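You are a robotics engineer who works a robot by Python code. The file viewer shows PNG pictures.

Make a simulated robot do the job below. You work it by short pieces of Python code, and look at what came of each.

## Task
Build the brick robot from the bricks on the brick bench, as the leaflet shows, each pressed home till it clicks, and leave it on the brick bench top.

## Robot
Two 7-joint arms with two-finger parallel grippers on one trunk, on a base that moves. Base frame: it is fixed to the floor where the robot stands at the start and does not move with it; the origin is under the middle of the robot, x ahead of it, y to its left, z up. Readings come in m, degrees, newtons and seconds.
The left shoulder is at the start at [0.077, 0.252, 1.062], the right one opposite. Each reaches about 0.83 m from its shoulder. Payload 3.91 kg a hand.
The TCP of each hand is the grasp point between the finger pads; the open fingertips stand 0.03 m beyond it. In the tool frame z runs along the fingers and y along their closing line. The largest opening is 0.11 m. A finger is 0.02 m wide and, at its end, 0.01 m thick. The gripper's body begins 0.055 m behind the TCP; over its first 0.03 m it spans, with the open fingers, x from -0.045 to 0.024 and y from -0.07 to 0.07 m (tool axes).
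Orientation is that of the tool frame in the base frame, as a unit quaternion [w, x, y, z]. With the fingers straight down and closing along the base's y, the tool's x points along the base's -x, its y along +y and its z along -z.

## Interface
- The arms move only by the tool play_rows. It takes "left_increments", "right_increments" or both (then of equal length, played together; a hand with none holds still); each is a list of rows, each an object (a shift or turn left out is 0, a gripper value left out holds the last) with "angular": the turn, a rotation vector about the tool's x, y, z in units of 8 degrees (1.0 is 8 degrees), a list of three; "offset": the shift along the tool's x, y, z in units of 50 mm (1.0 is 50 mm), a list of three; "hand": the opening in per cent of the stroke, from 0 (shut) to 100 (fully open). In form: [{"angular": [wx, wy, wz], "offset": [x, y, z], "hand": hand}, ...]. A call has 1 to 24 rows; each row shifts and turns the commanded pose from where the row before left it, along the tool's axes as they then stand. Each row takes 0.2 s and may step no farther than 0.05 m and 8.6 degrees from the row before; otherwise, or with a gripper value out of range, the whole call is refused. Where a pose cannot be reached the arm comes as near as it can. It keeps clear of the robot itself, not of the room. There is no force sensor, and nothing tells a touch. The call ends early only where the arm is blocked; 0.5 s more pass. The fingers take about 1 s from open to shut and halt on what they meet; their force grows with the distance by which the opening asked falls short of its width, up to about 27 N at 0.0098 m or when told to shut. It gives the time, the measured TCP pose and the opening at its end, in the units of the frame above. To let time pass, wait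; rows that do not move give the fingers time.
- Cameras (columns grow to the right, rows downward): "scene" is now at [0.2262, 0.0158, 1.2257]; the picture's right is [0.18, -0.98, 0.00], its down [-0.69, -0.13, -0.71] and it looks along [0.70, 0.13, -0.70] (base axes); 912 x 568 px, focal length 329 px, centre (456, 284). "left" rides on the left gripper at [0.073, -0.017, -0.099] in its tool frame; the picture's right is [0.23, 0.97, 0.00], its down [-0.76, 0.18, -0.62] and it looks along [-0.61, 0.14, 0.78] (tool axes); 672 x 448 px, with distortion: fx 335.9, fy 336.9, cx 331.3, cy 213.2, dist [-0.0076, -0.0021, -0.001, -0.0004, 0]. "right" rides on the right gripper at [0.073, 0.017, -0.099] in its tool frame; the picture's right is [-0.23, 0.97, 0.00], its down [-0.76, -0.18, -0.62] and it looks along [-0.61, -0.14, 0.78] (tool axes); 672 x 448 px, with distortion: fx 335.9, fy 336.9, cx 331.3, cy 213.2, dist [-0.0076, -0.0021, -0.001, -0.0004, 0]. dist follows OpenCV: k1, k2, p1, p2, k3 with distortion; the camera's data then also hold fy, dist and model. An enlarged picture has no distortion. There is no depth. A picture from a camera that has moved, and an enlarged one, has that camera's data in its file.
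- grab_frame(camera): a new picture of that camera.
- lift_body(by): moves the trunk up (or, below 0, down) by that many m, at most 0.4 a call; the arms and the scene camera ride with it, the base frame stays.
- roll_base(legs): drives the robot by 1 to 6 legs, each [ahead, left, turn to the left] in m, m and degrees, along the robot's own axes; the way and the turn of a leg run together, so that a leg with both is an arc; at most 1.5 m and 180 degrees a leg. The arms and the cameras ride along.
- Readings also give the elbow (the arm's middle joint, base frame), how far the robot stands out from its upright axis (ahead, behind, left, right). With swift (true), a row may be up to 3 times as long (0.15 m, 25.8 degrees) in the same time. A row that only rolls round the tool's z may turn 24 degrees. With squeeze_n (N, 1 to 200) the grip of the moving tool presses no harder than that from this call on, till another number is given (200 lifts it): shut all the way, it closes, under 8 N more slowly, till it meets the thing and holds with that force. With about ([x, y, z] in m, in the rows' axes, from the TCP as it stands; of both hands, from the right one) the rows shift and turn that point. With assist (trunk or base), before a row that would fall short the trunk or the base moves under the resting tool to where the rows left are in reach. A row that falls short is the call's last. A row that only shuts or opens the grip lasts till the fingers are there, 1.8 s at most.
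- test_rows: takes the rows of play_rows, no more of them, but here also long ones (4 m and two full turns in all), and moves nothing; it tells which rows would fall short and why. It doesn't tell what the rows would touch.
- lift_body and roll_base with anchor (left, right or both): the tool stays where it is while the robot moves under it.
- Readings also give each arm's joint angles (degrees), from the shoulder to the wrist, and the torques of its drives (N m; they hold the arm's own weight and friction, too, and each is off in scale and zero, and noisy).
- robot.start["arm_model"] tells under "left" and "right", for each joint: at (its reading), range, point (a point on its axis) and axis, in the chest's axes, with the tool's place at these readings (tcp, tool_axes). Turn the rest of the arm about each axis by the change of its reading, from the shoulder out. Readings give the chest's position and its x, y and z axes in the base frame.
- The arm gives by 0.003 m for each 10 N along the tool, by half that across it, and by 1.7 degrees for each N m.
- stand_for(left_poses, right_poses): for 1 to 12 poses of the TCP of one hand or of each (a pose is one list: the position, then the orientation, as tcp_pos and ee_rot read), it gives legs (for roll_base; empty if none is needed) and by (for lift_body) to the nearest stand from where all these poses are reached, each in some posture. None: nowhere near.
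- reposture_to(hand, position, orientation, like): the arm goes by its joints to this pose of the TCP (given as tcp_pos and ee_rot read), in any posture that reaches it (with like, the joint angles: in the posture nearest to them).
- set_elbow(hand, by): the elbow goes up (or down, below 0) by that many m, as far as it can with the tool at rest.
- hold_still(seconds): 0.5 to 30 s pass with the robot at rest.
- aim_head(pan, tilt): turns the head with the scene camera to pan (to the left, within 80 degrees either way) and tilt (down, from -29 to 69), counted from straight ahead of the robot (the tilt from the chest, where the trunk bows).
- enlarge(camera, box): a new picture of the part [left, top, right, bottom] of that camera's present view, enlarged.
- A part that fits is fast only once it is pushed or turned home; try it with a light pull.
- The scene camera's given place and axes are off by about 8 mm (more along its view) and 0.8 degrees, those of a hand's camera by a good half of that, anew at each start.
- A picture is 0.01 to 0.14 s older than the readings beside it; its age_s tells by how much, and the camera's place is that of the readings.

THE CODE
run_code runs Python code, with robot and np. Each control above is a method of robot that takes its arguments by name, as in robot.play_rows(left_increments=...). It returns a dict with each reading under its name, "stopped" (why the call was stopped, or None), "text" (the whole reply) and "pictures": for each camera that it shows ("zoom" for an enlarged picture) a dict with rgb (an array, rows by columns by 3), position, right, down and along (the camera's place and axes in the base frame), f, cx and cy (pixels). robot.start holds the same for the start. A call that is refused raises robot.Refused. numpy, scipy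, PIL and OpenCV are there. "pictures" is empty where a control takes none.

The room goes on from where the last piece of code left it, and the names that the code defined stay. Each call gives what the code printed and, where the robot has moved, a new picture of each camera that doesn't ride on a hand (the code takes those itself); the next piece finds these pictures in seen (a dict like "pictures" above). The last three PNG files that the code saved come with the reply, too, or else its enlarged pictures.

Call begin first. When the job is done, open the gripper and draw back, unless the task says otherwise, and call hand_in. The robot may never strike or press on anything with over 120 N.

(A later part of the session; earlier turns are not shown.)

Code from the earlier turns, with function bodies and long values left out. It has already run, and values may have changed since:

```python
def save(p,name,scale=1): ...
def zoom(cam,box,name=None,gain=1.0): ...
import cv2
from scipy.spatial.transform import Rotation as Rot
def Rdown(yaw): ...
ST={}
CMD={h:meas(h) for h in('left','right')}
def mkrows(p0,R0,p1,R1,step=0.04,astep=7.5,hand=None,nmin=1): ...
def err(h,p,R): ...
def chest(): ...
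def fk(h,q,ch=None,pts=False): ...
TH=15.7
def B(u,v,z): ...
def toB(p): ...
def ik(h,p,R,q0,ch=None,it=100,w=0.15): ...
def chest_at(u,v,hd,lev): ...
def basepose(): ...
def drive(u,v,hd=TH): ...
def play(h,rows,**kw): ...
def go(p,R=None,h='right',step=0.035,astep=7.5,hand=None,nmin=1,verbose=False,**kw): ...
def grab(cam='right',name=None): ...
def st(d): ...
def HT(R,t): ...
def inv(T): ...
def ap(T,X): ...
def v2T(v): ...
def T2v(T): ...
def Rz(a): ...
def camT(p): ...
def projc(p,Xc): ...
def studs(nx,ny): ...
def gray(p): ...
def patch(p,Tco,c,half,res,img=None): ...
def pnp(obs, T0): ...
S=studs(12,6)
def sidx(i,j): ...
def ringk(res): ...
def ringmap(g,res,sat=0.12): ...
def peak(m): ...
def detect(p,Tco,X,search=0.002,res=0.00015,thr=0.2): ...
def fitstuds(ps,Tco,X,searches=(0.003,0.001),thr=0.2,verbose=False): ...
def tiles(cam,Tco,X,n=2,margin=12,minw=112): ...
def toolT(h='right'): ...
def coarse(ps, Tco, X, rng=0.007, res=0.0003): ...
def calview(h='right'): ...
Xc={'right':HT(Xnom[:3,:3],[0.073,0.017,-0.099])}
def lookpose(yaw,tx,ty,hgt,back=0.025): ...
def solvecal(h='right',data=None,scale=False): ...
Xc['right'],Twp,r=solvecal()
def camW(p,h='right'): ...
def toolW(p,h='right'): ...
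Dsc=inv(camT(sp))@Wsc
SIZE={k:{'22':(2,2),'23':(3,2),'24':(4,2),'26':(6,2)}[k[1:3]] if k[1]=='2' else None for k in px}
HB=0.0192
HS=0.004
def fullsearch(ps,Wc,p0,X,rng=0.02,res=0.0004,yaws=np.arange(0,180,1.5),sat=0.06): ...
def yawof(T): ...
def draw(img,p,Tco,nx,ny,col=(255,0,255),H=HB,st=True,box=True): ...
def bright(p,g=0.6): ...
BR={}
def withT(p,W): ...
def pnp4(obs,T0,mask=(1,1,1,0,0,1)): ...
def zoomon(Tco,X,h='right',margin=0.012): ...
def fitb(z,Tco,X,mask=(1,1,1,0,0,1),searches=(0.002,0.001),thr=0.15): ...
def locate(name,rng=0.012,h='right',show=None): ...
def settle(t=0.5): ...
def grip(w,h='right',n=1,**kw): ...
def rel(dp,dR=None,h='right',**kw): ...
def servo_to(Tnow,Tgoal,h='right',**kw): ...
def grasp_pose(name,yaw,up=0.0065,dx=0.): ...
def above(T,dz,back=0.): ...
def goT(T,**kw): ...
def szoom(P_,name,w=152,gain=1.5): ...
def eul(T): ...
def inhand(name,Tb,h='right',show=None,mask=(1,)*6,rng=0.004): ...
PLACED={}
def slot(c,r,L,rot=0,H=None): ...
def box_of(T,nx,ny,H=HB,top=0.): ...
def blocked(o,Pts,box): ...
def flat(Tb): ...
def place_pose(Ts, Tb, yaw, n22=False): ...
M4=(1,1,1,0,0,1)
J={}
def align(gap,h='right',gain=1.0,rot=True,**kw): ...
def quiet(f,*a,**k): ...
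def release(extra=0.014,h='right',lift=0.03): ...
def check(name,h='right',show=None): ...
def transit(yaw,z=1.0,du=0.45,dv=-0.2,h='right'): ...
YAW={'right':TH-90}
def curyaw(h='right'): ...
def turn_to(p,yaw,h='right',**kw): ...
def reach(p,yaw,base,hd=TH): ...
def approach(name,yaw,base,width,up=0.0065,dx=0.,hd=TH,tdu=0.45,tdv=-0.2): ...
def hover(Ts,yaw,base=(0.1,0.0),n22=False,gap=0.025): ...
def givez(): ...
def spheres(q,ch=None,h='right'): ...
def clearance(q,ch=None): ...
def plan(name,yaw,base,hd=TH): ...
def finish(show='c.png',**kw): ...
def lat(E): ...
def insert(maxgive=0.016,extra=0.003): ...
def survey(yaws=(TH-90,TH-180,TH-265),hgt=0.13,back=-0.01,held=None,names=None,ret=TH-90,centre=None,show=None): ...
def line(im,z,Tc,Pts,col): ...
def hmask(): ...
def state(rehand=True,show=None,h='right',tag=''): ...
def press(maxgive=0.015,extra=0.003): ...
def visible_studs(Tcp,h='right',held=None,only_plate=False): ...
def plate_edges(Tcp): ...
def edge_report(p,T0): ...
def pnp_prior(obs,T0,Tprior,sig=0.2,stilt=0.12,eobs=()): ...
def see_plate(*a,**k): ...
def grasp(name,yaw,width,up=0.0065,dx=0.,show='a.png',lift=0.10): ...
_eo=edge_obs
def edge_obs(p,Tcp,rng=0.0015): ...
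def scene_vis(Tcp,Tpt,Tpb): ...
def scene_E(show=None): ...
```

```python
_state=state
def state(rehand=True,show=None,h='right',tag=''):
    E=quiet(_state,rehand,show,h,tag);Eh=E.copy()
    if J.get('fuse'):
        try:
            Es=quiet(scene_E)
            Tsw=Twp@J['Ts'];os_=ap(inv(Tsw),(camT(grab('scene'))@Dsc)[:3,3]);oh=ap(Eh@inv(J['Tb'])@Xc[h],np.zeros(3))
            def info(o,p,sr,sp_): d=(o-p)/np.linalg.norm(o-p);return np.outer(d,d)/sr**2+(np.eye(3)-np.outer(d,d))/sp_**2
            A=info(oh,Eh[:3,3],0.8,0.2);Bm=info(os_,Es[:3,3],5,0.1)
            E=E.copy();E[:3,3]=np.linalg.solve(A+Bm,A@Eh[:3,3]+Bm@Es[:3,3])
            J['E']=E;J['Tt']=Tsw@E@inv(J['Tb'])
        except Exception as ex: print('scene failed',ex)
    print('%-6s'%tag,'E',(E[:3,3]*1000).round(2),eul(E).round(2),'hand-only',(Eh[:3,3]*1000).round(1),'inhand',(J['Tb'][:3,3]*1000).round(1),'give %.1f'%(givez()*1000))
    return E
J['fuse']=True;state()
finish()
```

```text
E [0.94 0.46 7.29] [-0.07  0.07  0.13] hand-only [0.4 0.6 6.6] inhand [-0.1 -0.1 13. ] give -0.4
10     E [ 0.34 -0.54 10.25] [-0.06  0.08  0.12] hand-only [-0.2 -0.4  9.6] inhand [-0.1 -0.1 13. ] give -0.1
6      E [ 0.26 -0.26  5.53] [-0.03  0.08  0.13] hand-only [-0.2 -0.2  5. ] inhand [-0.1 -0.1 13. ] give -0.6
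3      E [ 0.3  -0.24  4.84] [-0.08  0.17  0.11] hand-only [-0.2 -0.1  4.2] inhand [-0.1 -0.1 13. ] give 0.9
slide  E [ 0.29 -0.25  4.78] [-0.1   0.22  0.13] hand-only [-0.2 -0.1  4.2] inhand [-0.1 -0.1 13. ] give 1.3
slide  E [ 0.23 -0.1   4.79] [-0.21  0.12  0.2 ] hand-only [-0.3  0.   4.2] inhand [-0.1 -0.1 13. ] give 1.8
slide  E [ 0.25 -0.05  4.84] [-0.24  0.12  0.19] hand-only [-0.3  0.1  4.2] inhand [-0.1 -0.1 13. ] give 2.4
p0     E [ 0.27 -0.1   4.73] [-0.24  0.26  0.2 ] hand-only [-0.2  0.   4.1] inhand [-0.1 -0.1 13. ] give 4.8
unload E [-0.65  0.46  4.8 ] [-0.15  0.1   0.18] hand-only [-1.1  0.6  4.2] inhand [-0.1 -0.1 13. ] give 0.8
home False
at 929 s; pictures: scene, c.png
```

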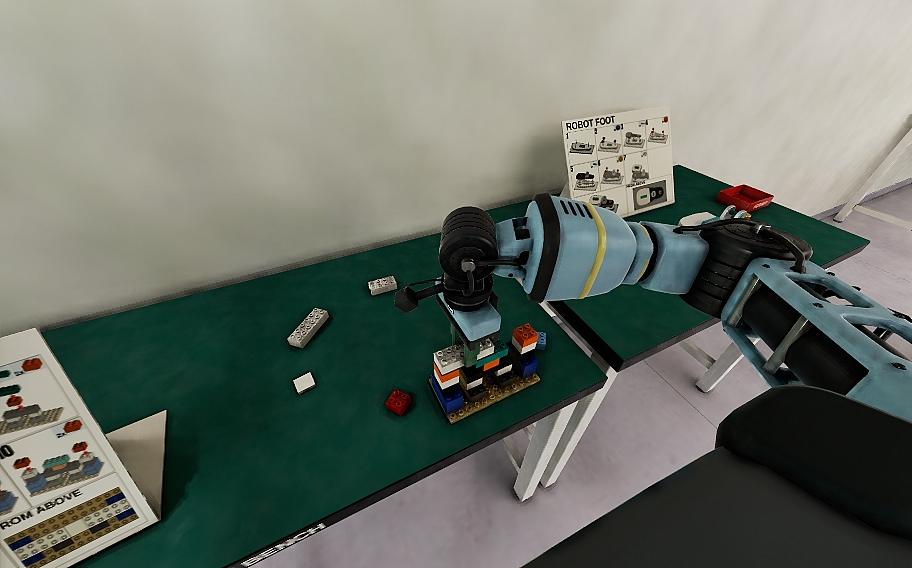

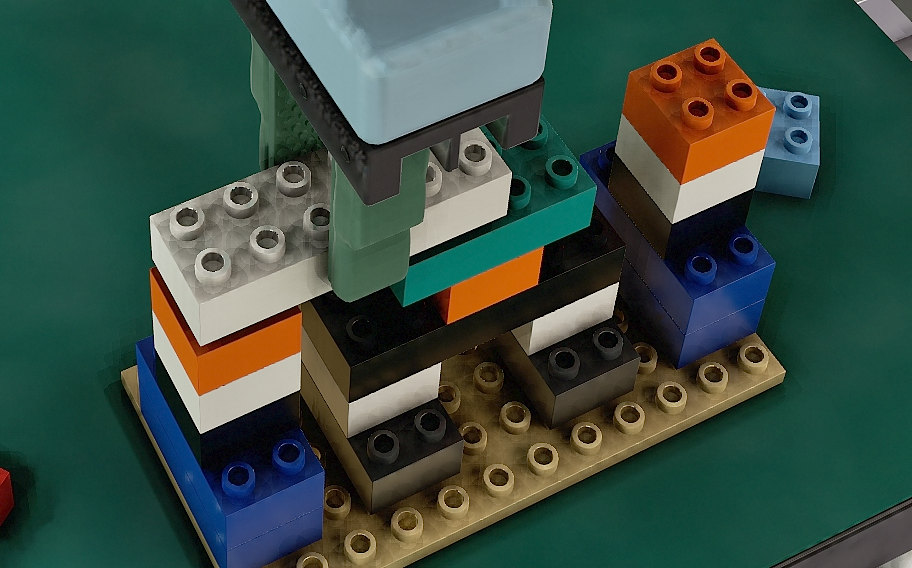

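```python
def state(rehand=True,show=None,h='right',tag=''):
    E=quiet(_state,rehand,show,h,tag);Eh=E.copy()
    if J.get('fuse'):
        try:
            Es=quiet(scene_E);E=E.copy();E[:2,3]=Es[:2,3];E[0,3]=0.7*Es[0,3]+0.3*Eh[0,3]
            J['E']=E;J['Tt']=Twp@J['Ts']@E@inv(J['Tb'])
        except Exception as ex: print('scene failed',ex)
    print('%-6s'%tag,'E',(E[:3,3]*1000).round(2),eul(E).round(2),'hand-only',(Eh[:3,3]*1000).round(1),'inhand',(J['Tb'][:3,3]*1000).round(1),'give %.1f'%(givez()*1000))
    return E
E=state()
for i in range(4):
    d=lat(E);d*=max(1,0.0005/np.linalg.norm(d))
    rel(d);settle();E=state(tag='slide')
    if E[2,3]<0.0039: break
```

```text
E [-0.93  0.06  4.23] [-0.17  0.08  0.16] hand-only [-1.1  0.6  4.2] inhand [-0.1 -0.1 13. ] give 0.2
slide  E [-0.95  0.06  4.24] [-0.14  0.09  0.13] hand-only [-1.1  0.6  4.2] inhand [-0.1 -0.1 13. ] give 0.2
slide  E [0.22 0.25 3.66] [-0.03  0.19 -0.04] hand-only [0.  0.9 3.7] inhand [-0.1 -0.1 13. ] give -0.4
at 931 s; pictures: scene, 2337_zoom.png, 2338_zoom.png, 2340_zoom.png
```

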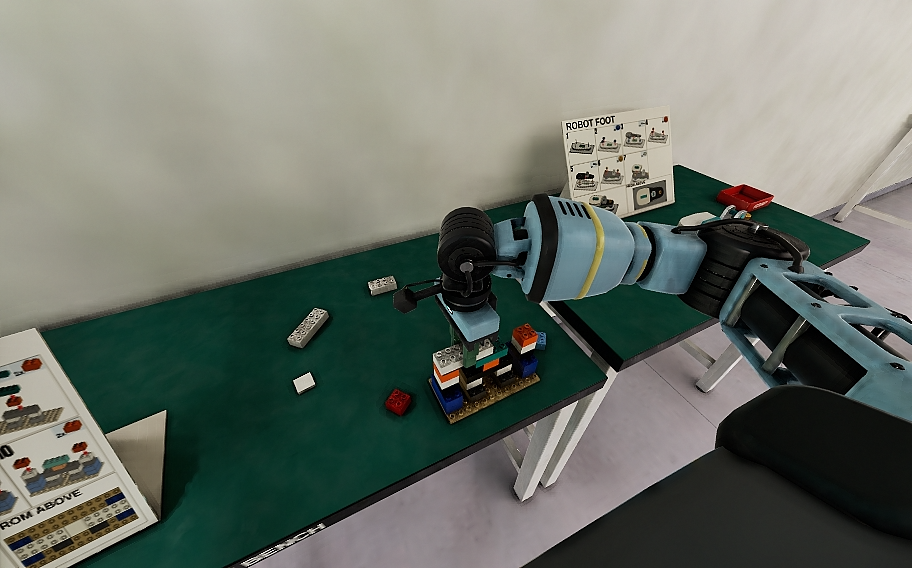

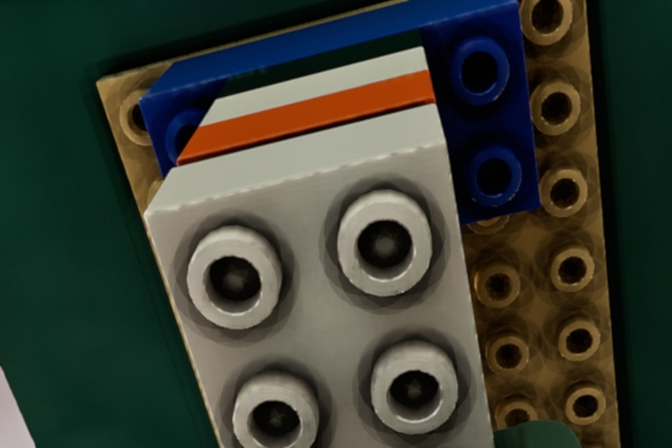

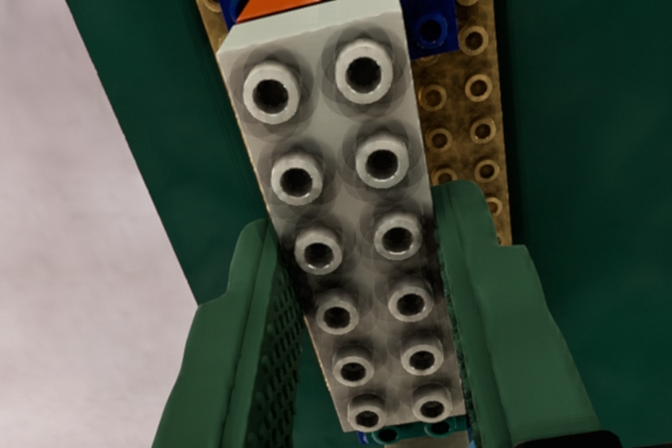

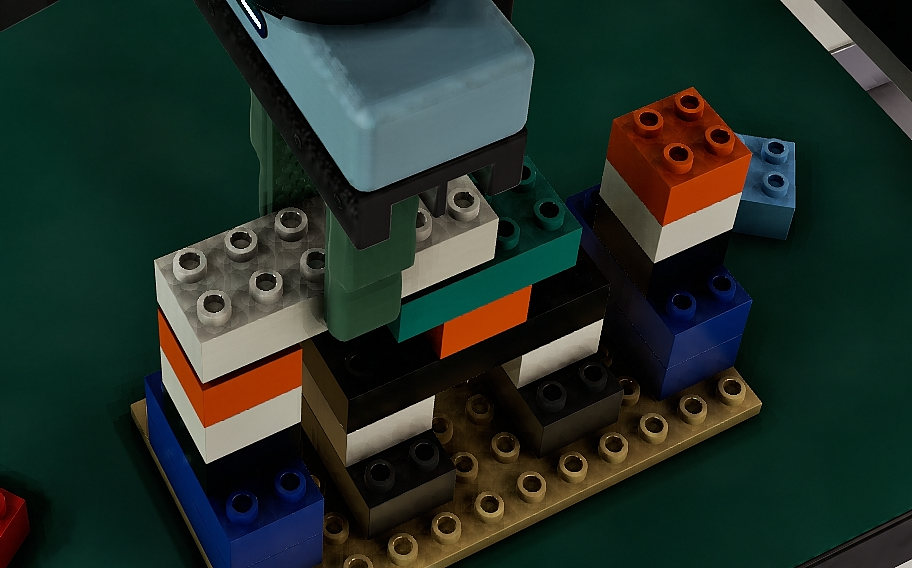

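```python
ok=press();print(ok)
if ok: release();check(J['name'],show='a.png')
szoom(Twp[:3,3]+[0,0,0.06],'c.png');
```

```text
p0     E [0.28 0.25 3.4 ] [-0.14  0.15  0.01] hand-only [0.1 0.8 3.4] inhand [-0.1 -0.1 12.9] give 1.8
p1     E [0.25 0.13 3.16] [-0.07  0.11  0.02] hand-only [0.  0.8 3.2] inhand [-0.1 -0.1 12.9] give 4.1
p2     E [0.37 0.25 3.03] [-0.16  0.2   0.  ] hand-only [0.1 0.8 3. ] inhand [-0.1 -0.1 12.9] give 6.5
p3     E [0.31 0.24 2.68] [-0.35  0.2   0.02] hand-only [0.1 0.9 2.7] inhand [-0.1 -0.1 13. ] give 8.6
p4     E [ 0.24 -0.15 -0.24] [0.05 0.14 0.03] hand-only [-0.  -0.1 -0.2] inhand [-0.1 -0.1 13. ] give 8.2
more   E [ 0.23 -0.19 -0.26] [0.03 0.12 0.02] hand-only [-0.  -0.1 -0.3] inhand [-0.1 -0.2 13. ] give 11.2
unload E [ 0.19 -0.22 -0.21] [0.03 0.15 0.05] hand-only [ 0.1 -0.1 -0.2] inhand [-0.1 -0.1 12.9] give 0.7
True
check w26b [ 0.01  0.02 -0.14] yaw 0.04 n 12 rms 0.13
at 941 s; pictures: scene, a.png, c.png
```

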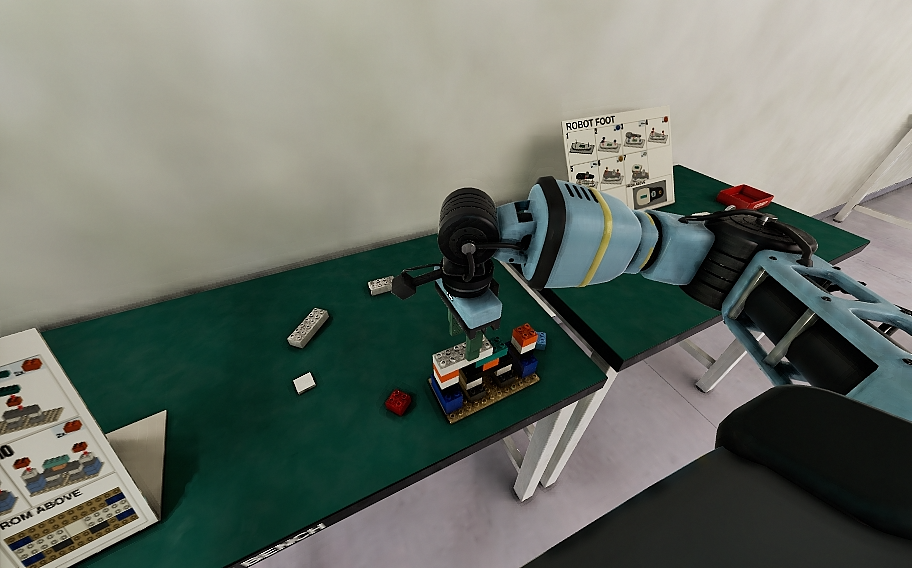

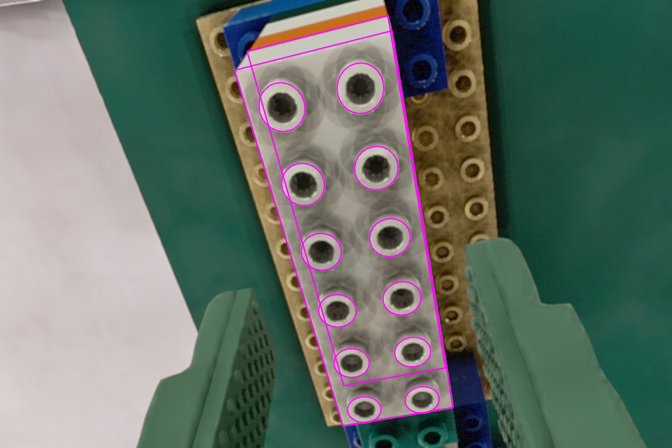

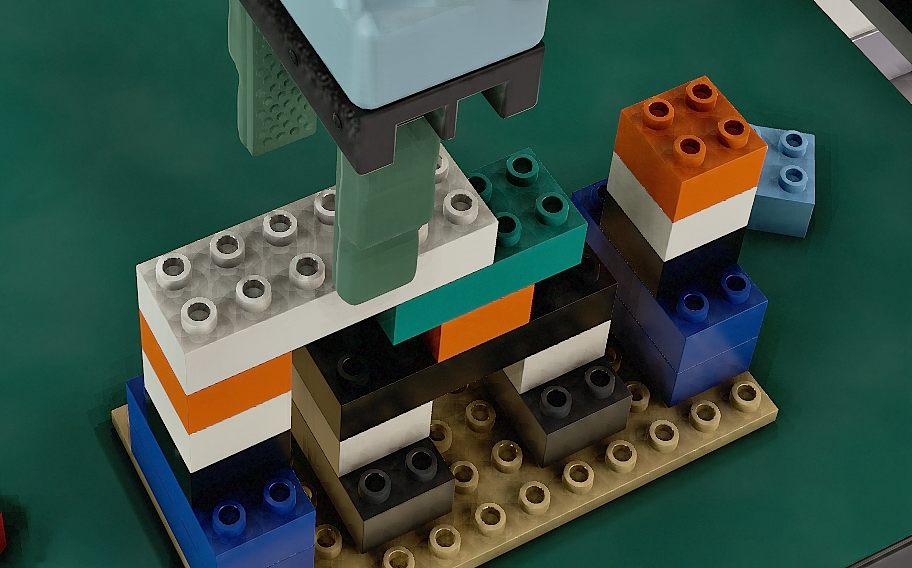

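```python
approach('w26a',TH-42.7,(0.25,0.17),0.032)
grasp('w26a',TH-42.7,0.032)
hover(slot(8.5,2.5,6),TH-90,gap=0.03)
scene_E()
Ts0=J['Ts'].copy();J['Ts']=HT(np.eye(3),[0.002,0,0])@Ts0
state();align(0.027);E=state(tag='off');scene_E('c.png');print(Ts0[:3,0])
```

```text
ik [101.  17. -95.  64. -98.  76. -89.] err 0.0000 margin 39 elbow [ 0.63 -0.15  1.08]
ik [117.  20. -96.  72. -86.  86. -86.] err 0.0000 margin 29 elbow [ 0.63 -0.17  1.18]
base [0.2536 0.1684] 15.1
loc w26a d [ 0.5 -0.5  0.4] z 0.8036 yaw 137.81 n 12 rms 0.13 sc 0.85
loc w26a d [ 0.1  0.1 -0. ] z 0.8036 yaw 137.74 n 12 rms 0.25 sc 0.91
grasp off [-0.  -0.1 -0.4]
opening 0.0306
inhand [ 0.09 -0.09 13.44] [ 0.    0.   -0.12] n 12 rms 0.37
base [0.0947 0.0007] 15.8
plate n 8 / 9 edges 0 rms 0.16 d [0.2 0.2 0.8] [ -0.26   0.03 -72.02]
high   E [-0.35  0.73 47.99] [-0.32  0.01  0.25] hand-only [-0.3  0.7 48. ] inhand [ 0.1 -0.1 13.5] give -2.0
hover  E [ 0.13  0.   29.77] [-0.02 -0.04 -0.21] hand-only [ 0.1  0.  29.8] inhand [ 0.1 -0.1 13.5] give -2.2
scene  E [-0.   -0.18 29.77] yaw -0.25 free z [ 0.24  0.11 30.18] n 32 5 rms 0.11 0.08
       E [ 2.13  0.01 29.77] [-0.02 -0.05 -0.22] hand-only [ 2.1  0.  29.8] inhand [ 0.1 -0.1 13.5] give -2.2
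off    E [ 0.53 -0.74 27.45] [0.41 0.02 0.05] hand-only [ 0.5 -0.7 27.5] inhand [ 0.1 -0.1 13.5] give -1.8
scene  E [ 0.56 -0.8  27.45] yaw 0.12 free z [ 0.64 -0.7  27.6 ] n 32 5 rms 0.11 0.05
[-1.  0.  0.]
at 968 s; pictures: scene, a.png, b.png, c.png
```

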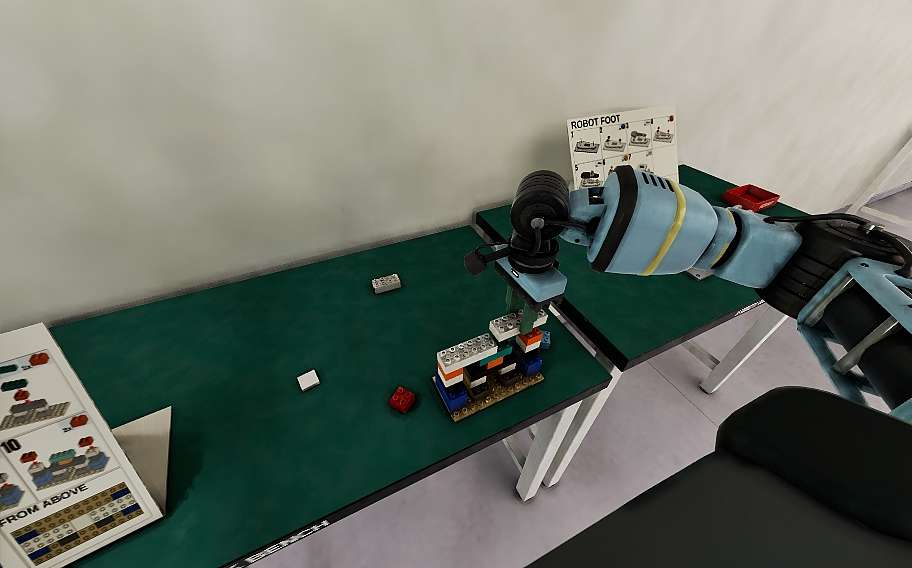

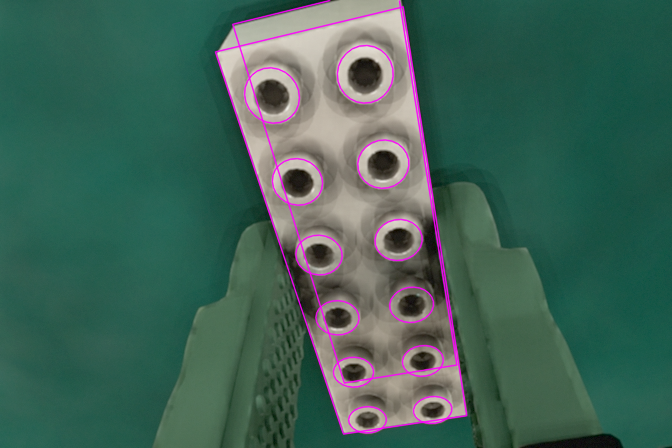

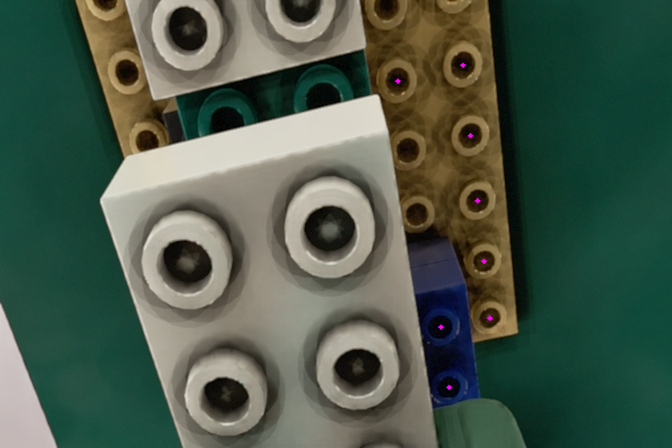

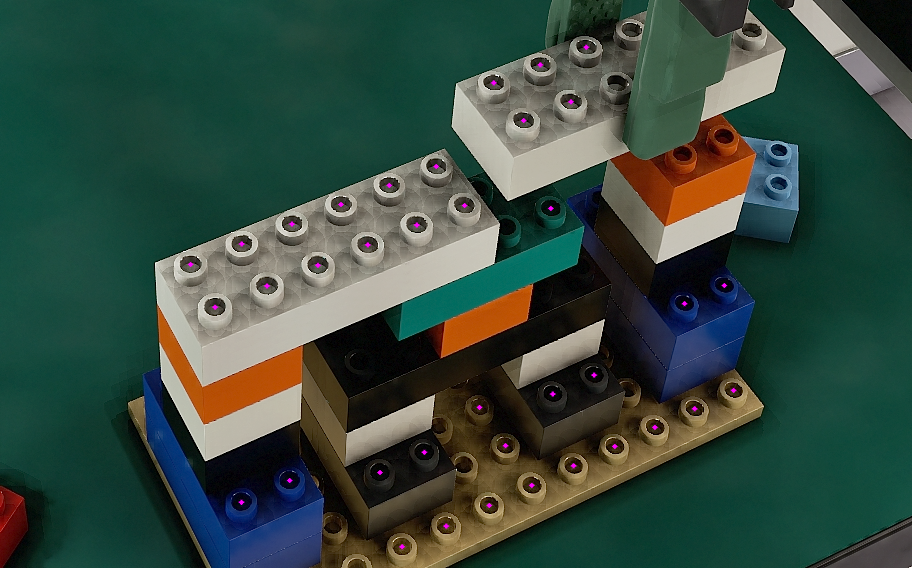

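```python
J['fuse']=True
state();align(0.021);E=state(tag='21')
assert E[0,3]<0.0013
align(0.015,rot=False);E=state(tag='15');assert E[2,3]<0.017
align(0.007,rot=bool(np.abs(eul(E)).max()>0.38));E=state(tag='7')
J['Ts']=Ts0;E=state(tag='true')
for i in range(6):
    d=lat(E)
    if np.abs(d).max()<0.00058 and E[2,3]<0.0072: break
    d[np.abs(d)<0.00058]=0;d[2]=min(0,0.006-E[2,3])
    rel(d*0.7);settle();E=state(tag='6b')
rel([0,0,0.0034-E[2,3]]);settle();E=state(tag='3')
scene_E('a.png');
```

```text
E [ 0.54 -0.82 27.43] [0.41 0.02 0.06] hand-only [ 0.5 -0.7 27.4] inhand [ 0.1 -0.1 13.5] give -1.8
21     E [-0.33  1.05 21.77] [-0.26  0.27  0.08] hand-only [-0.3  1.6 21.8] inhand [ 0.1 -0.1 13.5] give -1.0
15     E [ 0.1   0.14 15.12] [0.03 0.24 0.12] hand-only [-0.  -0.  15.1] inhand [ 0.1 -0.1 13.5] give -0.9
7      E [0.06 0.19 6.88] [0.04 0.25 0.16] hand-only [-0.1 -0.1  6.9] inhand [ 0.  -0.1 13.5] give -1.0
true   E [-1.94  0.19  6.88] [0.04 0.25 0.16] hand-only [-2.1 -0.1  6.9] inhand [ 0.  -0.1 13.5] give -1.0
6b     E [-1.15 -0.49  5.46] [-0.07  0.23  0.03] hand-only [-1.2 -0.3  5.5] inhand [ 0.  -0.1 13.5] give -1.8
6b     E [0.39 0.16 5.77] [0.03 0.21 0.14] hand-only [ 0.2 -0.1  5.8] inhand [ 0.1 -0.1 13.5] give -1.5
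3      E [0.34 0.12 4.48] [-0.03  0.2   0.09] hand-only [0.2 0.  4.5] inhand [ 0.  -0.1 13.5] give -0.4
scene  E [0.38 0.13 4.48] yaw 0.06 free z [0.66 0.46 4.98] n 31 5 rms 0.11 0.05
at 974 s; pictures: scene, a.png
```

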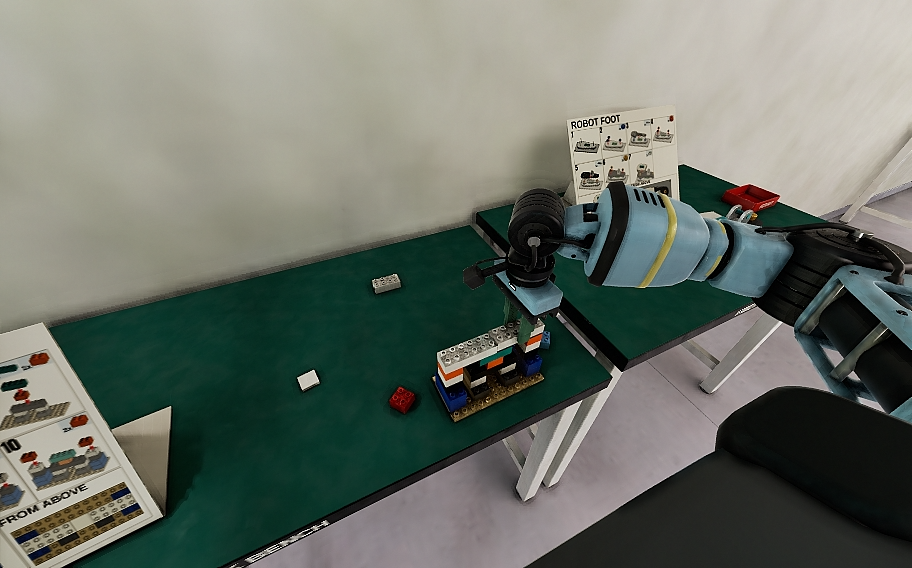

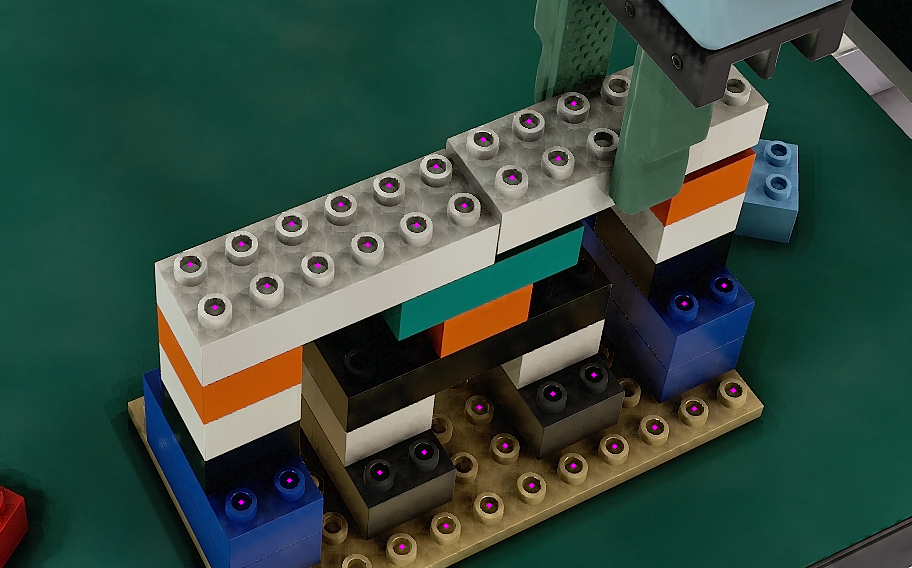

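```python
rel([0,0,-0.0008]);settle();E=state(tag='dn')
for i in range(4):
    if E[2,3]<0.0039: break
    d=lat(E);d*=max(1,0.0005/np.linalg.norm(d))
    rel(d);settle();E=state(tag='slide')
if E[2,3]<0.0039:
    ok=press();print(ok)
    if ok: release();check(J['name'],show='a.png')
szoom(Twp[:3,3]+[0,0,0.06],'c.png');
```

```text
dn     E [0.21 0.15 3.88] [-0.    0.23  0.12] hand-only [ 0.1 -0.1  3.9] inhand [ 0.  -0.1 13.5] give -0.2
p0     E [0.21 0.21 3.61] [-0.05  0.21  0.14] hand-only [ 0.1 -0.1  3.6] inhand [ 0.  -0.1 13.5] give 2.0
p1     E [0.19 0.13 3.42] [0.04 0.14 0.13] hand-only [ 0.1 -0.1  3.4] inhand [ 0.  -0.1 13.5] give 4.4
p2     E [0.17 0.08 3.21] [-0.02  0.15  0.1 ] hand-only [ 0.1 -0.1  3.2] inhand [ 0.  -0.1 13.5] give 6.6
p3     E [0.18 0.08 0.85] [-0.21  0.33  0.07] hand-only [0.1 0.  0.9] inhand [ 0.  -0.1 13.5] give 6.8
p4     E [0.21 0.19 0.4 ] [-0.09  0.11  0.06] hand-only [ 0.  -0.   0.4] inhand [-0.  -0.1 13.5] give 8.9
more   E [0.18 0.2  0.34] [-0.09  0.14  0.16] hand-only [ 0.  -0.1  0.3] inhand [-0.  -0.1 13.6] give 11.8
unload E [0.17 0.18 0.36] [-0.08  0.11  0.12] hand-only [ 0.1 -0.1  0.4] inhand [-0.  -0.1 13.5] give 0.7
True
check w26a [0.02 0.03 0.01] yaw -0.00 n 12 rms 0.14
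at 985 s; pictures: scene, a.png, c.png
```

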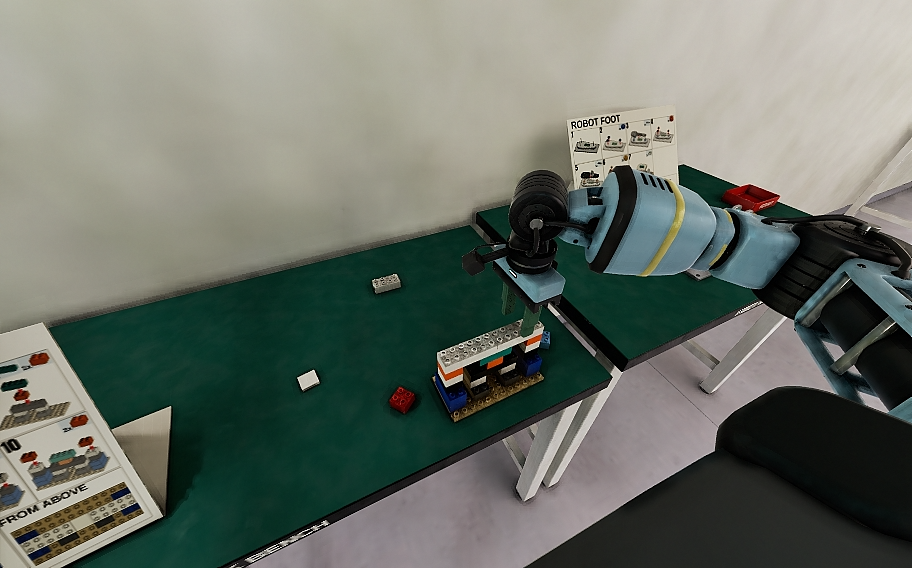

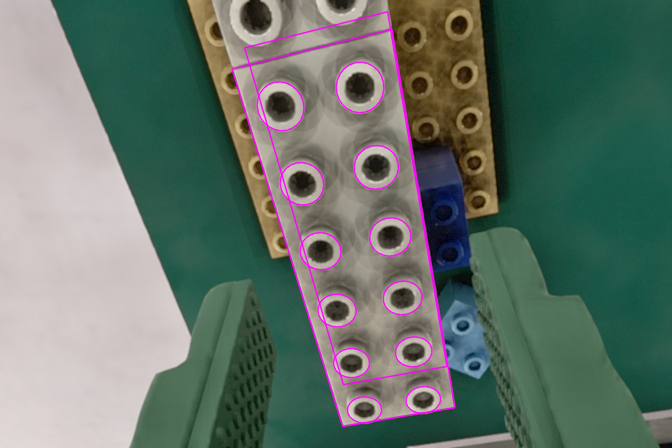

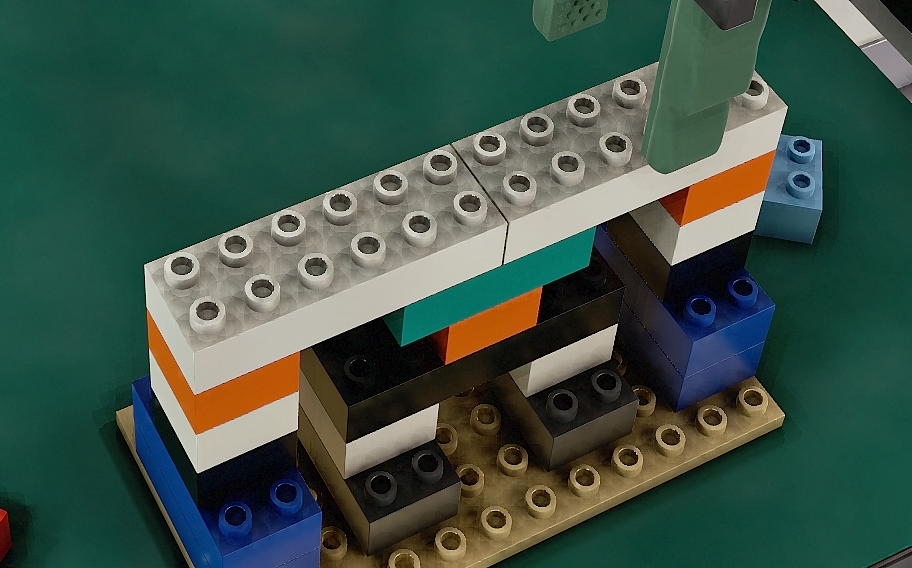

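```python
def struct_pts():
    L=[]
    for k,(T,nx,ny,H) in list(PLACED.items())+[('plate',(np.eye(4),12,6,0.0064))]:
        g=np.stack(np.meshgrid(np.linspace(-nx*.008,nx*.008,nx*4+1),np.linspace(-ny*.008,ny*.008,ny*4+1),np.linspace(-HS-H,0,6)),-1).reshape(-1,3)
        L.append(ap(Twp@T,g))
    return np.vstack(L)
def gclear(G,op):
    Q=ap(inv(G),struct_pts());w=op/2;out={}
    for nm,lo,hi in [('f+',[-.010,w,0.005],[.010,w+.010,.03]),('f-',[-.010,-w-.010,0.005],[.010,-w,.03]),('F+',[-.011,w,-.06],[.011,w+.017,.005]),('F-',[-.011,-w-.017,-.06],[.011,-w,.005]),('body',[-.025,-.072,-.12],[.025,.072,-.055]),('bump',[-.046,-.03,-.13],[0,.03,-.055]),('wrist',[-.045,-.05,-.25],[.045,.05,-.1]),('cam',[.05,-.01,-.135],[.1,.04,-.095])]:
        out[nm]=round(1000*float(np.linalg.norm(np.maximum(np.maximum(np.array(lo)-Q,Q-np.array(hi)),0),axis=1).min()),1)
    return out
YL=TH-216.7
def tilted(name,yaw,tilt,up=0.0075):
    G=grasp_pose(name,yaw,up);R=G[:3,:3]@Rot.from_euler('y',-tilt,degrees=True).as_matrix()
    c=G[:3,3]+G[:3,2]*0.024  # point on the axis 6 mm above the tips stays put
    return HT(R,c-R[:,2]*0.024)
for t in(0,15,20):
    G=tilted('lblue',YL,t)
    print(t,[gclear(above(G,dz),0.048) for dz in(0,0.03)],min(min(gclear(above(G,dz),0.048).values()) for dz in np.arange(0,0.15,0.01)))
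    print(ik('right',G[:3,3],G[:3,:3],[100,50,-88,95,-100,85,80],None,60)[:3])
```

```text
0 [{'f+': 63.5, 'f-': 18.4, 'F+': 62.8, 'F-': 17.7, 'body': 16.0, 'bump': 0.0, 'wrist': 11.9, 'cam': 94.0}, {'f+': 63.5, 'f-': 20.5, 'F+': 62.8, 'F-': 22.3, 'body': 16.0, 'bump': 0.0, 'wrist': 41.9, 'cam': 100.8}] 0.0
(array([  93.9583,   57.8032,  -87.5807,   88.5658, -100.6675,   74.9872,   68.7061]), np.float64(1.6526729305141386e-16), np.float64(40.012849523909196))
15 [{'f+': 62.7, 'f-': 17.7, 'F+': 66.2, 'F-': 22.9, 'body': 37.3, 'bump': 17.2, 'wrist': 35.4, 'cam': 122.2}, {'f+': 62.7, 'f-': 19.4, 'F+': 66.2, 'F-': 27.9, 'body': 37.3, 'bump': 18.3, 'wrist': 57.5, 'cam': 123.8}] 17.2
(array([ 95.8201,  52.2313, -88.9673,  72.2797, -84.0533,  81.9948,  54.9823]), np.float64(3.6009188156729194e-16), np.float64(33.005197298124244))
20 [{'f+': 62.6, 'f-': 17.5, 'F+': 67.4, 'F-': 24.8, 'body': 44.5, 'bump': 25.0, 'wrist': 45.7, 'cam': 130.7}, {'f+': 62.6, 'f-': 19.3, 'F+': 67.4, 'F-': 29.7, 'body': 44.5, 'bump': 26.1, 'wrist': 64.6, 'cam': 131.3}] 17.5
(array([ 96.4061,  49.6875, -90.1357,  65.7379, -79.0086,  85.0803,  50.4707]), np.float64(1.263924057421641e-16), np.float64(29.91971500365368))
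at 985 s; pictures: none, as the robot has not moved
```

```python
p0,R0=CMD['right'];go([p0[0],p0[1],1.02],R0)
G=tilted('lblue',YL,15)
turn_to([G[0,3],G[1,3],1.01],YL,hand=0.048/0.11*100)
goT(above(G,0.16));goT(above(G,0.05),step=0.02);settle()
Tb,Tt=locate('lblue',show='a.png');print(gclear(Tt,0.048))
servo_to(Tt,above(tilted('lblue',YL,15),0.02),step=0.015);settle()
Tb,Tt=locate('lblue',rng=0.004)
servo_to(Tt,tilted('lblue',YL,15),step=0.01);settle()
Tb,Tt=locate('lblue',rng=0.004);G=tilted('lblue',YL,15);print((G[:3,3]-Tt[:3,3])*1000,gclear(Tt,0.048))
grab('right','b.png');szoom(G[:3,3]+[0,0,0.04],'c.png',w=200);
```

```text
loc lblue d [ 0.1 -0.5  0.6] z 0.8038 yaw 54.32 n 4 rms 0.09 sc 0.92
{'f+': 62.4, 'f-': 21.6, 'F+': 66.0, 'F-': 34.6, 'body': 41.9, 'bump': 30.5, 'wrist': 74.6, 'cam': 128.0}
loc lblue d [-0.2  0.7 -0.6] z 0.8032 yaw 54.32 n 4 rms 0.27 sc 0.87
loc lblue d [ 0.4 -0.4  0.1] z 0.8033 yaw 54.34 n 4 rms 0.39 sc 0.88
[ 0.6542 -0.0946  1.186 ] {'f+': 63.1, 'f-': 17.5, 'F+': 66.5, 'F-': 22.1, 'body': 36.8, 'bump': 16.8, 'wrist': 34.4, 'cam': 121.8}
at 997 s; pictures: scene, a.png, b.png, c.png
```

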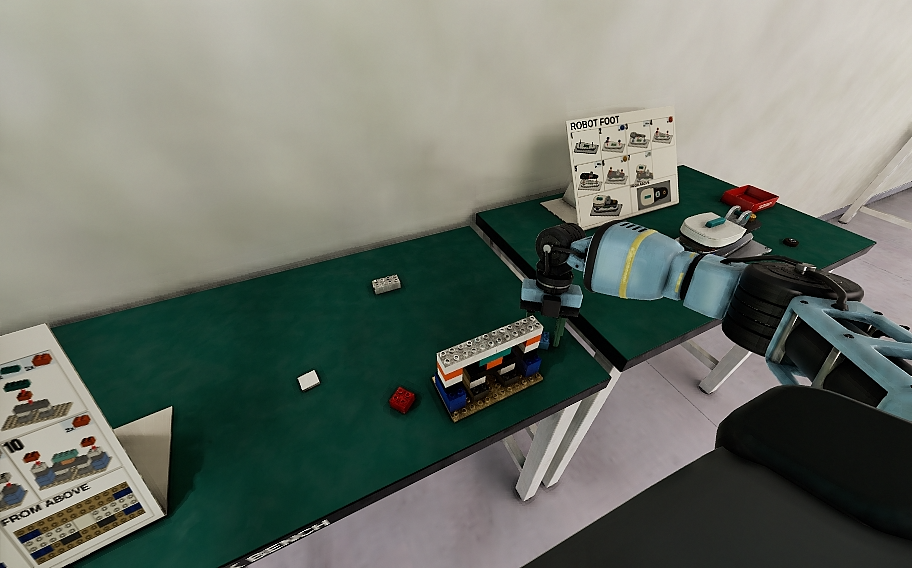

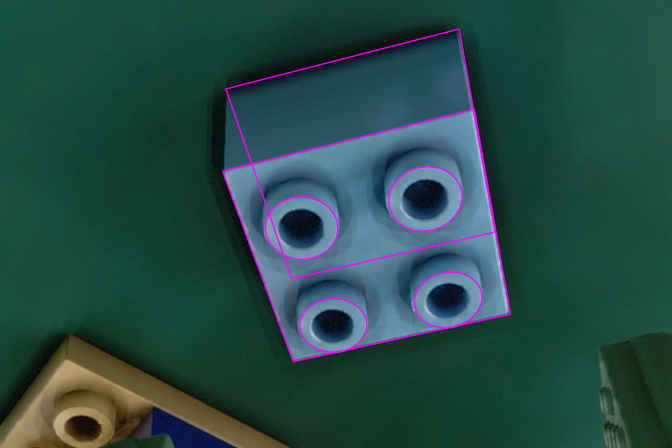

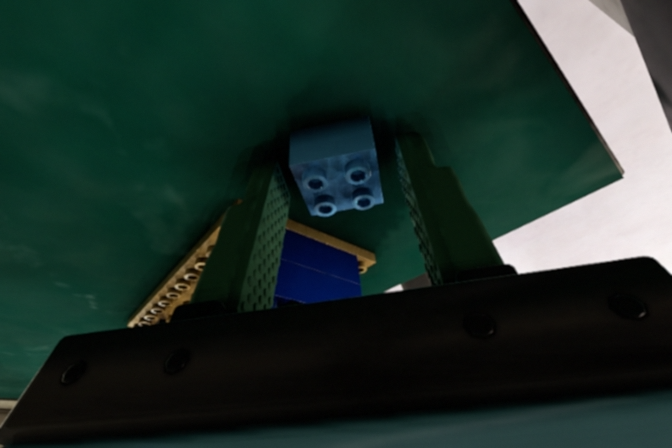

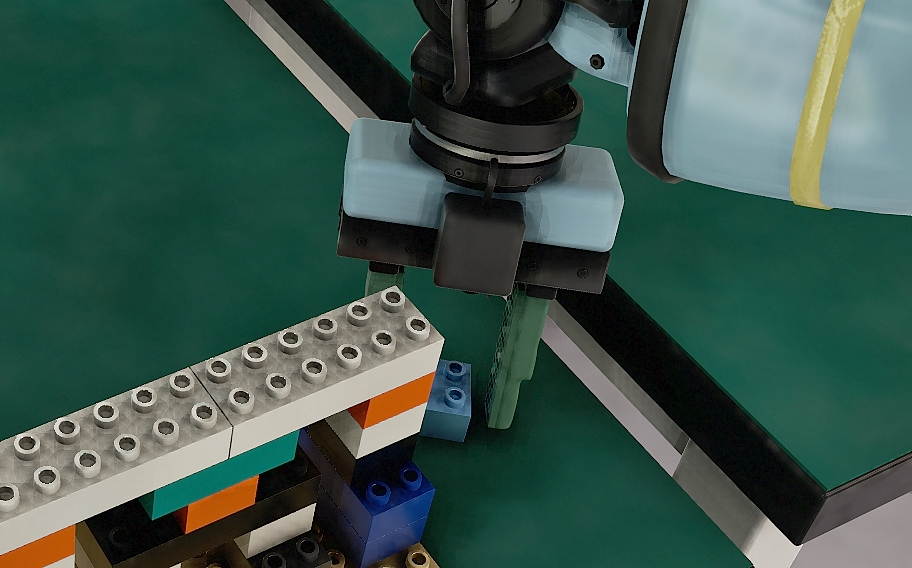

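```python
grip(0.036);grip(0.);settle();print(ST['right_opening']);assert abs(ST['right_opening']-0.0305)<0.002
rel([0,0,0.012],step=0.006);rel(B(0.04,-0.005,0),step=0.015);rel(B(0.05,0.025,0),step=0.015);rel([0,0,-0.008],step=0.004);rel([0,0,-0.0045],step=0.002);settle()
BR['lblue']=HT(np.eye(3),B(0.09,0.02,0))@BR['lblue']
grip(0.035);grip(0.050);settle();rel([0,0,0.05],step=0.015);settle()
locate('lblue')
p0,R0=CMD['right'];go([p0[0],p0[1],1.0],Rdown(YL));YAW['right']=YL
G=grasp_pose('lblue',TH-125.7);print(gclear(G,0.052))
approach('lblue',TH-125.7,(0.1,0.0),0.032)
grasp('lblue',TH-125.7,0.032)
transit(TH-100,z=1.02,du=0.55,dv=-0.3)
hover(slot(5.5,2.5,7),TH-90,n22=True)
szoom(Twp[:3,3]+[0,0,0.1],'c.png',w=180);
```

```text
0.0309
loc lblue d [-1.  -0.2 -0.5] z 0.8029 yaw 54.68 n 4 rms 0.04 sc 0.95
{'f+': 102.3, 'f-': 40.5, 'F+': 104.3, 'F-': 39.3, 'body': 30.9, 'bump': 71.5, 'wrist': 52.6, 'cam': 124.0}
ik [ 98.  42. -90.  65. -96.  75. -31.] err 0.0000 margin 40 elbow [ 0.42 -0.45  1.09]
ik [115.  47. -93.  73. -89.  88. -28.] err 0.0000 margin 27 elbow [ 0.41 -0.47  1.17]
loc lblue d [ 0.4 -0.   0.8] z 0.8036 yaw 54.66 n 4 rms 0.03 sc 0.95
loc lblue d [-1.2  0.3 -0.2] z 0.8035 yaw 54.60 n 4 rms 0.08 sc 0.94
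grasp off [ 0.6 -0.4 -0.4]
opening 0.0306
inhand [-0.5  -0.16 13.3 ] [-0.    0.    0.48] n 4 rms 0.32
plate n 29 / 29 edges 0 rms 0.40 d [-0.6 -0.7  0.4] [ -0.04  -0.15 -71.99]
high   E [ 1.55 -0.6  42.58] [ 0.12 -0.1  -0.06] hand-only [ 1.5 -0.6 42.6] inhand [-0.5 -0.2 13.5] give -2.2
hover  E [ 0.17 -0.08 25.56] [ 0.16 -0.09 -0.1 ] hand-only [ 0.2 -0.1 25.6] inhand [-0.4 -0.2 13.5] give -1.7
at 1029 s; pictures: scene, a.png, b.png, c.png
```

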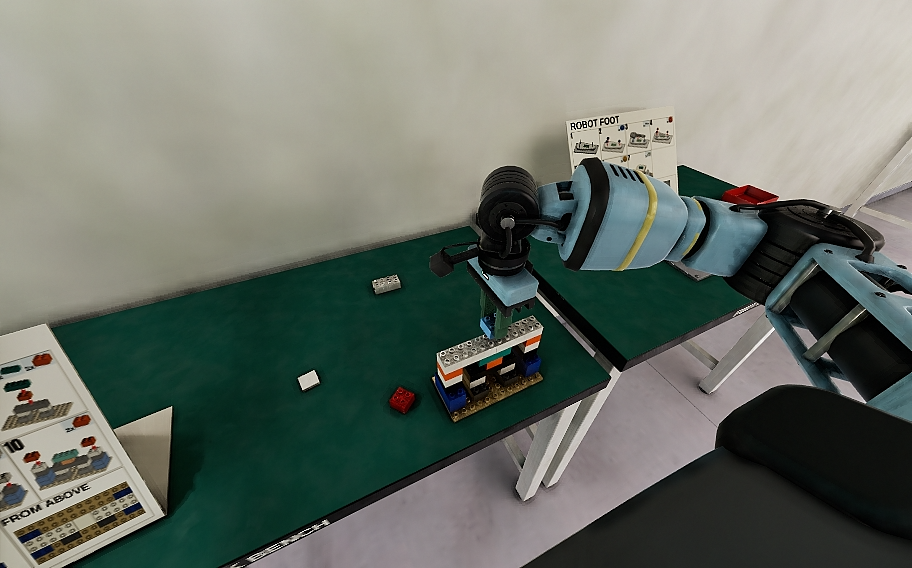

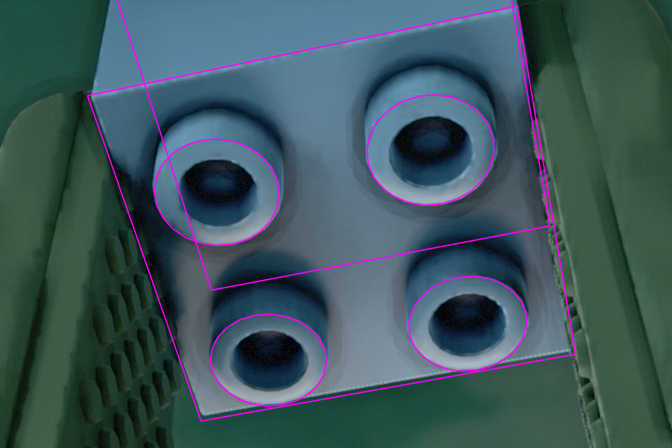

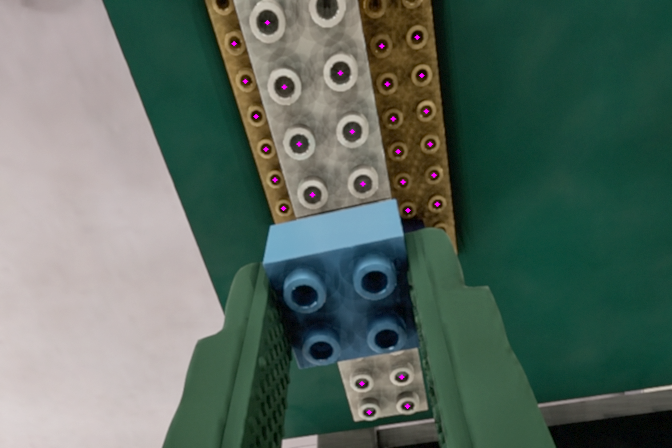

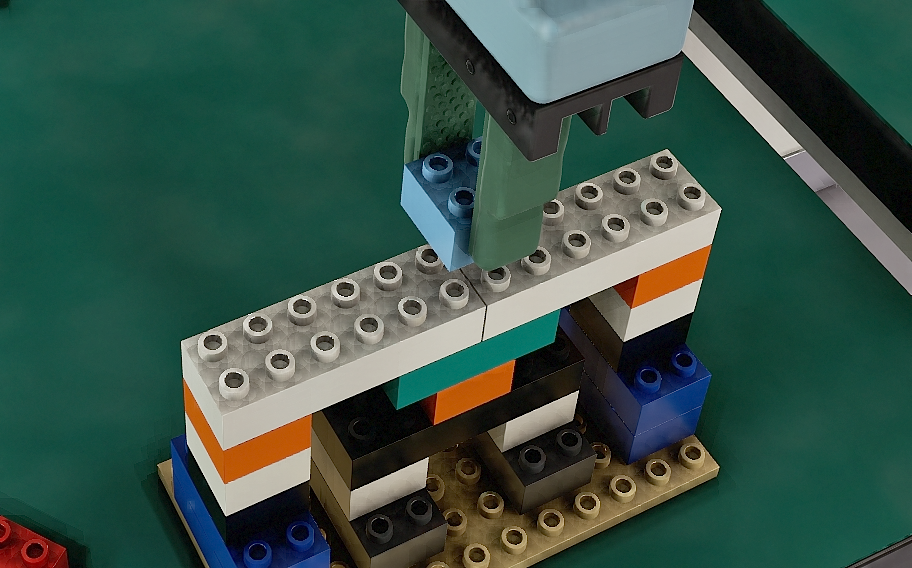

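```python
finish()
szoom(Twp[:3,3]+[0,0,0.08],'c.png',w=180);
```

```text
10     E [ 0.08 -0.2  10.4 ] [-0.27  0.1  -0.05] hand-only [ 0.1 -0.2 10.4] inhand [-0.4 -0.2 13.5] give -1.3
6      E [-0.96  0.28  5.82] [-0.27  0.11 -0.11] hand-only [-1.   0.3  5.8] inhand [-0.5 -0.2 13.5] give -1.4
6b     E [ 0.09 -0.21  6.02] [-0.27  0.12 -0.03] hand-only [ 0.1 -0.2  6. ] inhand [-0.4 -0.2 13.4] give -1.3
3      E [0.48 0.65 3.91] [-0.23  0.15 -0.11] hand-only [0.5 0.6 3.9] inhand [-0.5 -0.2 13.5] give -0.7
slide  E [-0.31  0.14  3.27] [-0.26  0.04 -0.04] hand-only [-0.3  0.1  3.3] inhand [-0.4 -0.2 13.4] give -1.0
p0     E [-0.34  0.17  2.79] [-0.3   0.09 -0.13] hand-only [-0.3  0.2  2.8] inhand [-0.5 -0.2 13.5] give 1.2
p1     E [-0.3   0.14  2.28] [-0.27  0.02 -0.03] hand-only [-0.3  0.1  2.3] inhand [-0.4 -0.2 13.4] give 3.0
p2     E [-0.31  0.17 -0.13] [-0.32  0.12 -0.14] hand-only [-0.3  0.2 -0.1] inhand [-0.5 -0.2 13.5] give 3.3
more   E [-0.19  0.1  -0.11] [-0.18  0.2  -0.07] hand-only [-0.2  0.1 -0.1] inhand [-0.4 -0.2 13.4] give 6.1
unload E [-0.35  0.13 -0.27] [-0.21  0.17 -0.13] hand-only [-0.4  0.1 -0.3] inhand [-0.5 -0.2 13.6] give 0.7
home True
check lblue [0.12 0.06 0.23] yaw -0.26 n 4 rms 0.11
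at 1043 s; pictures: scene, a.png, c.png
```

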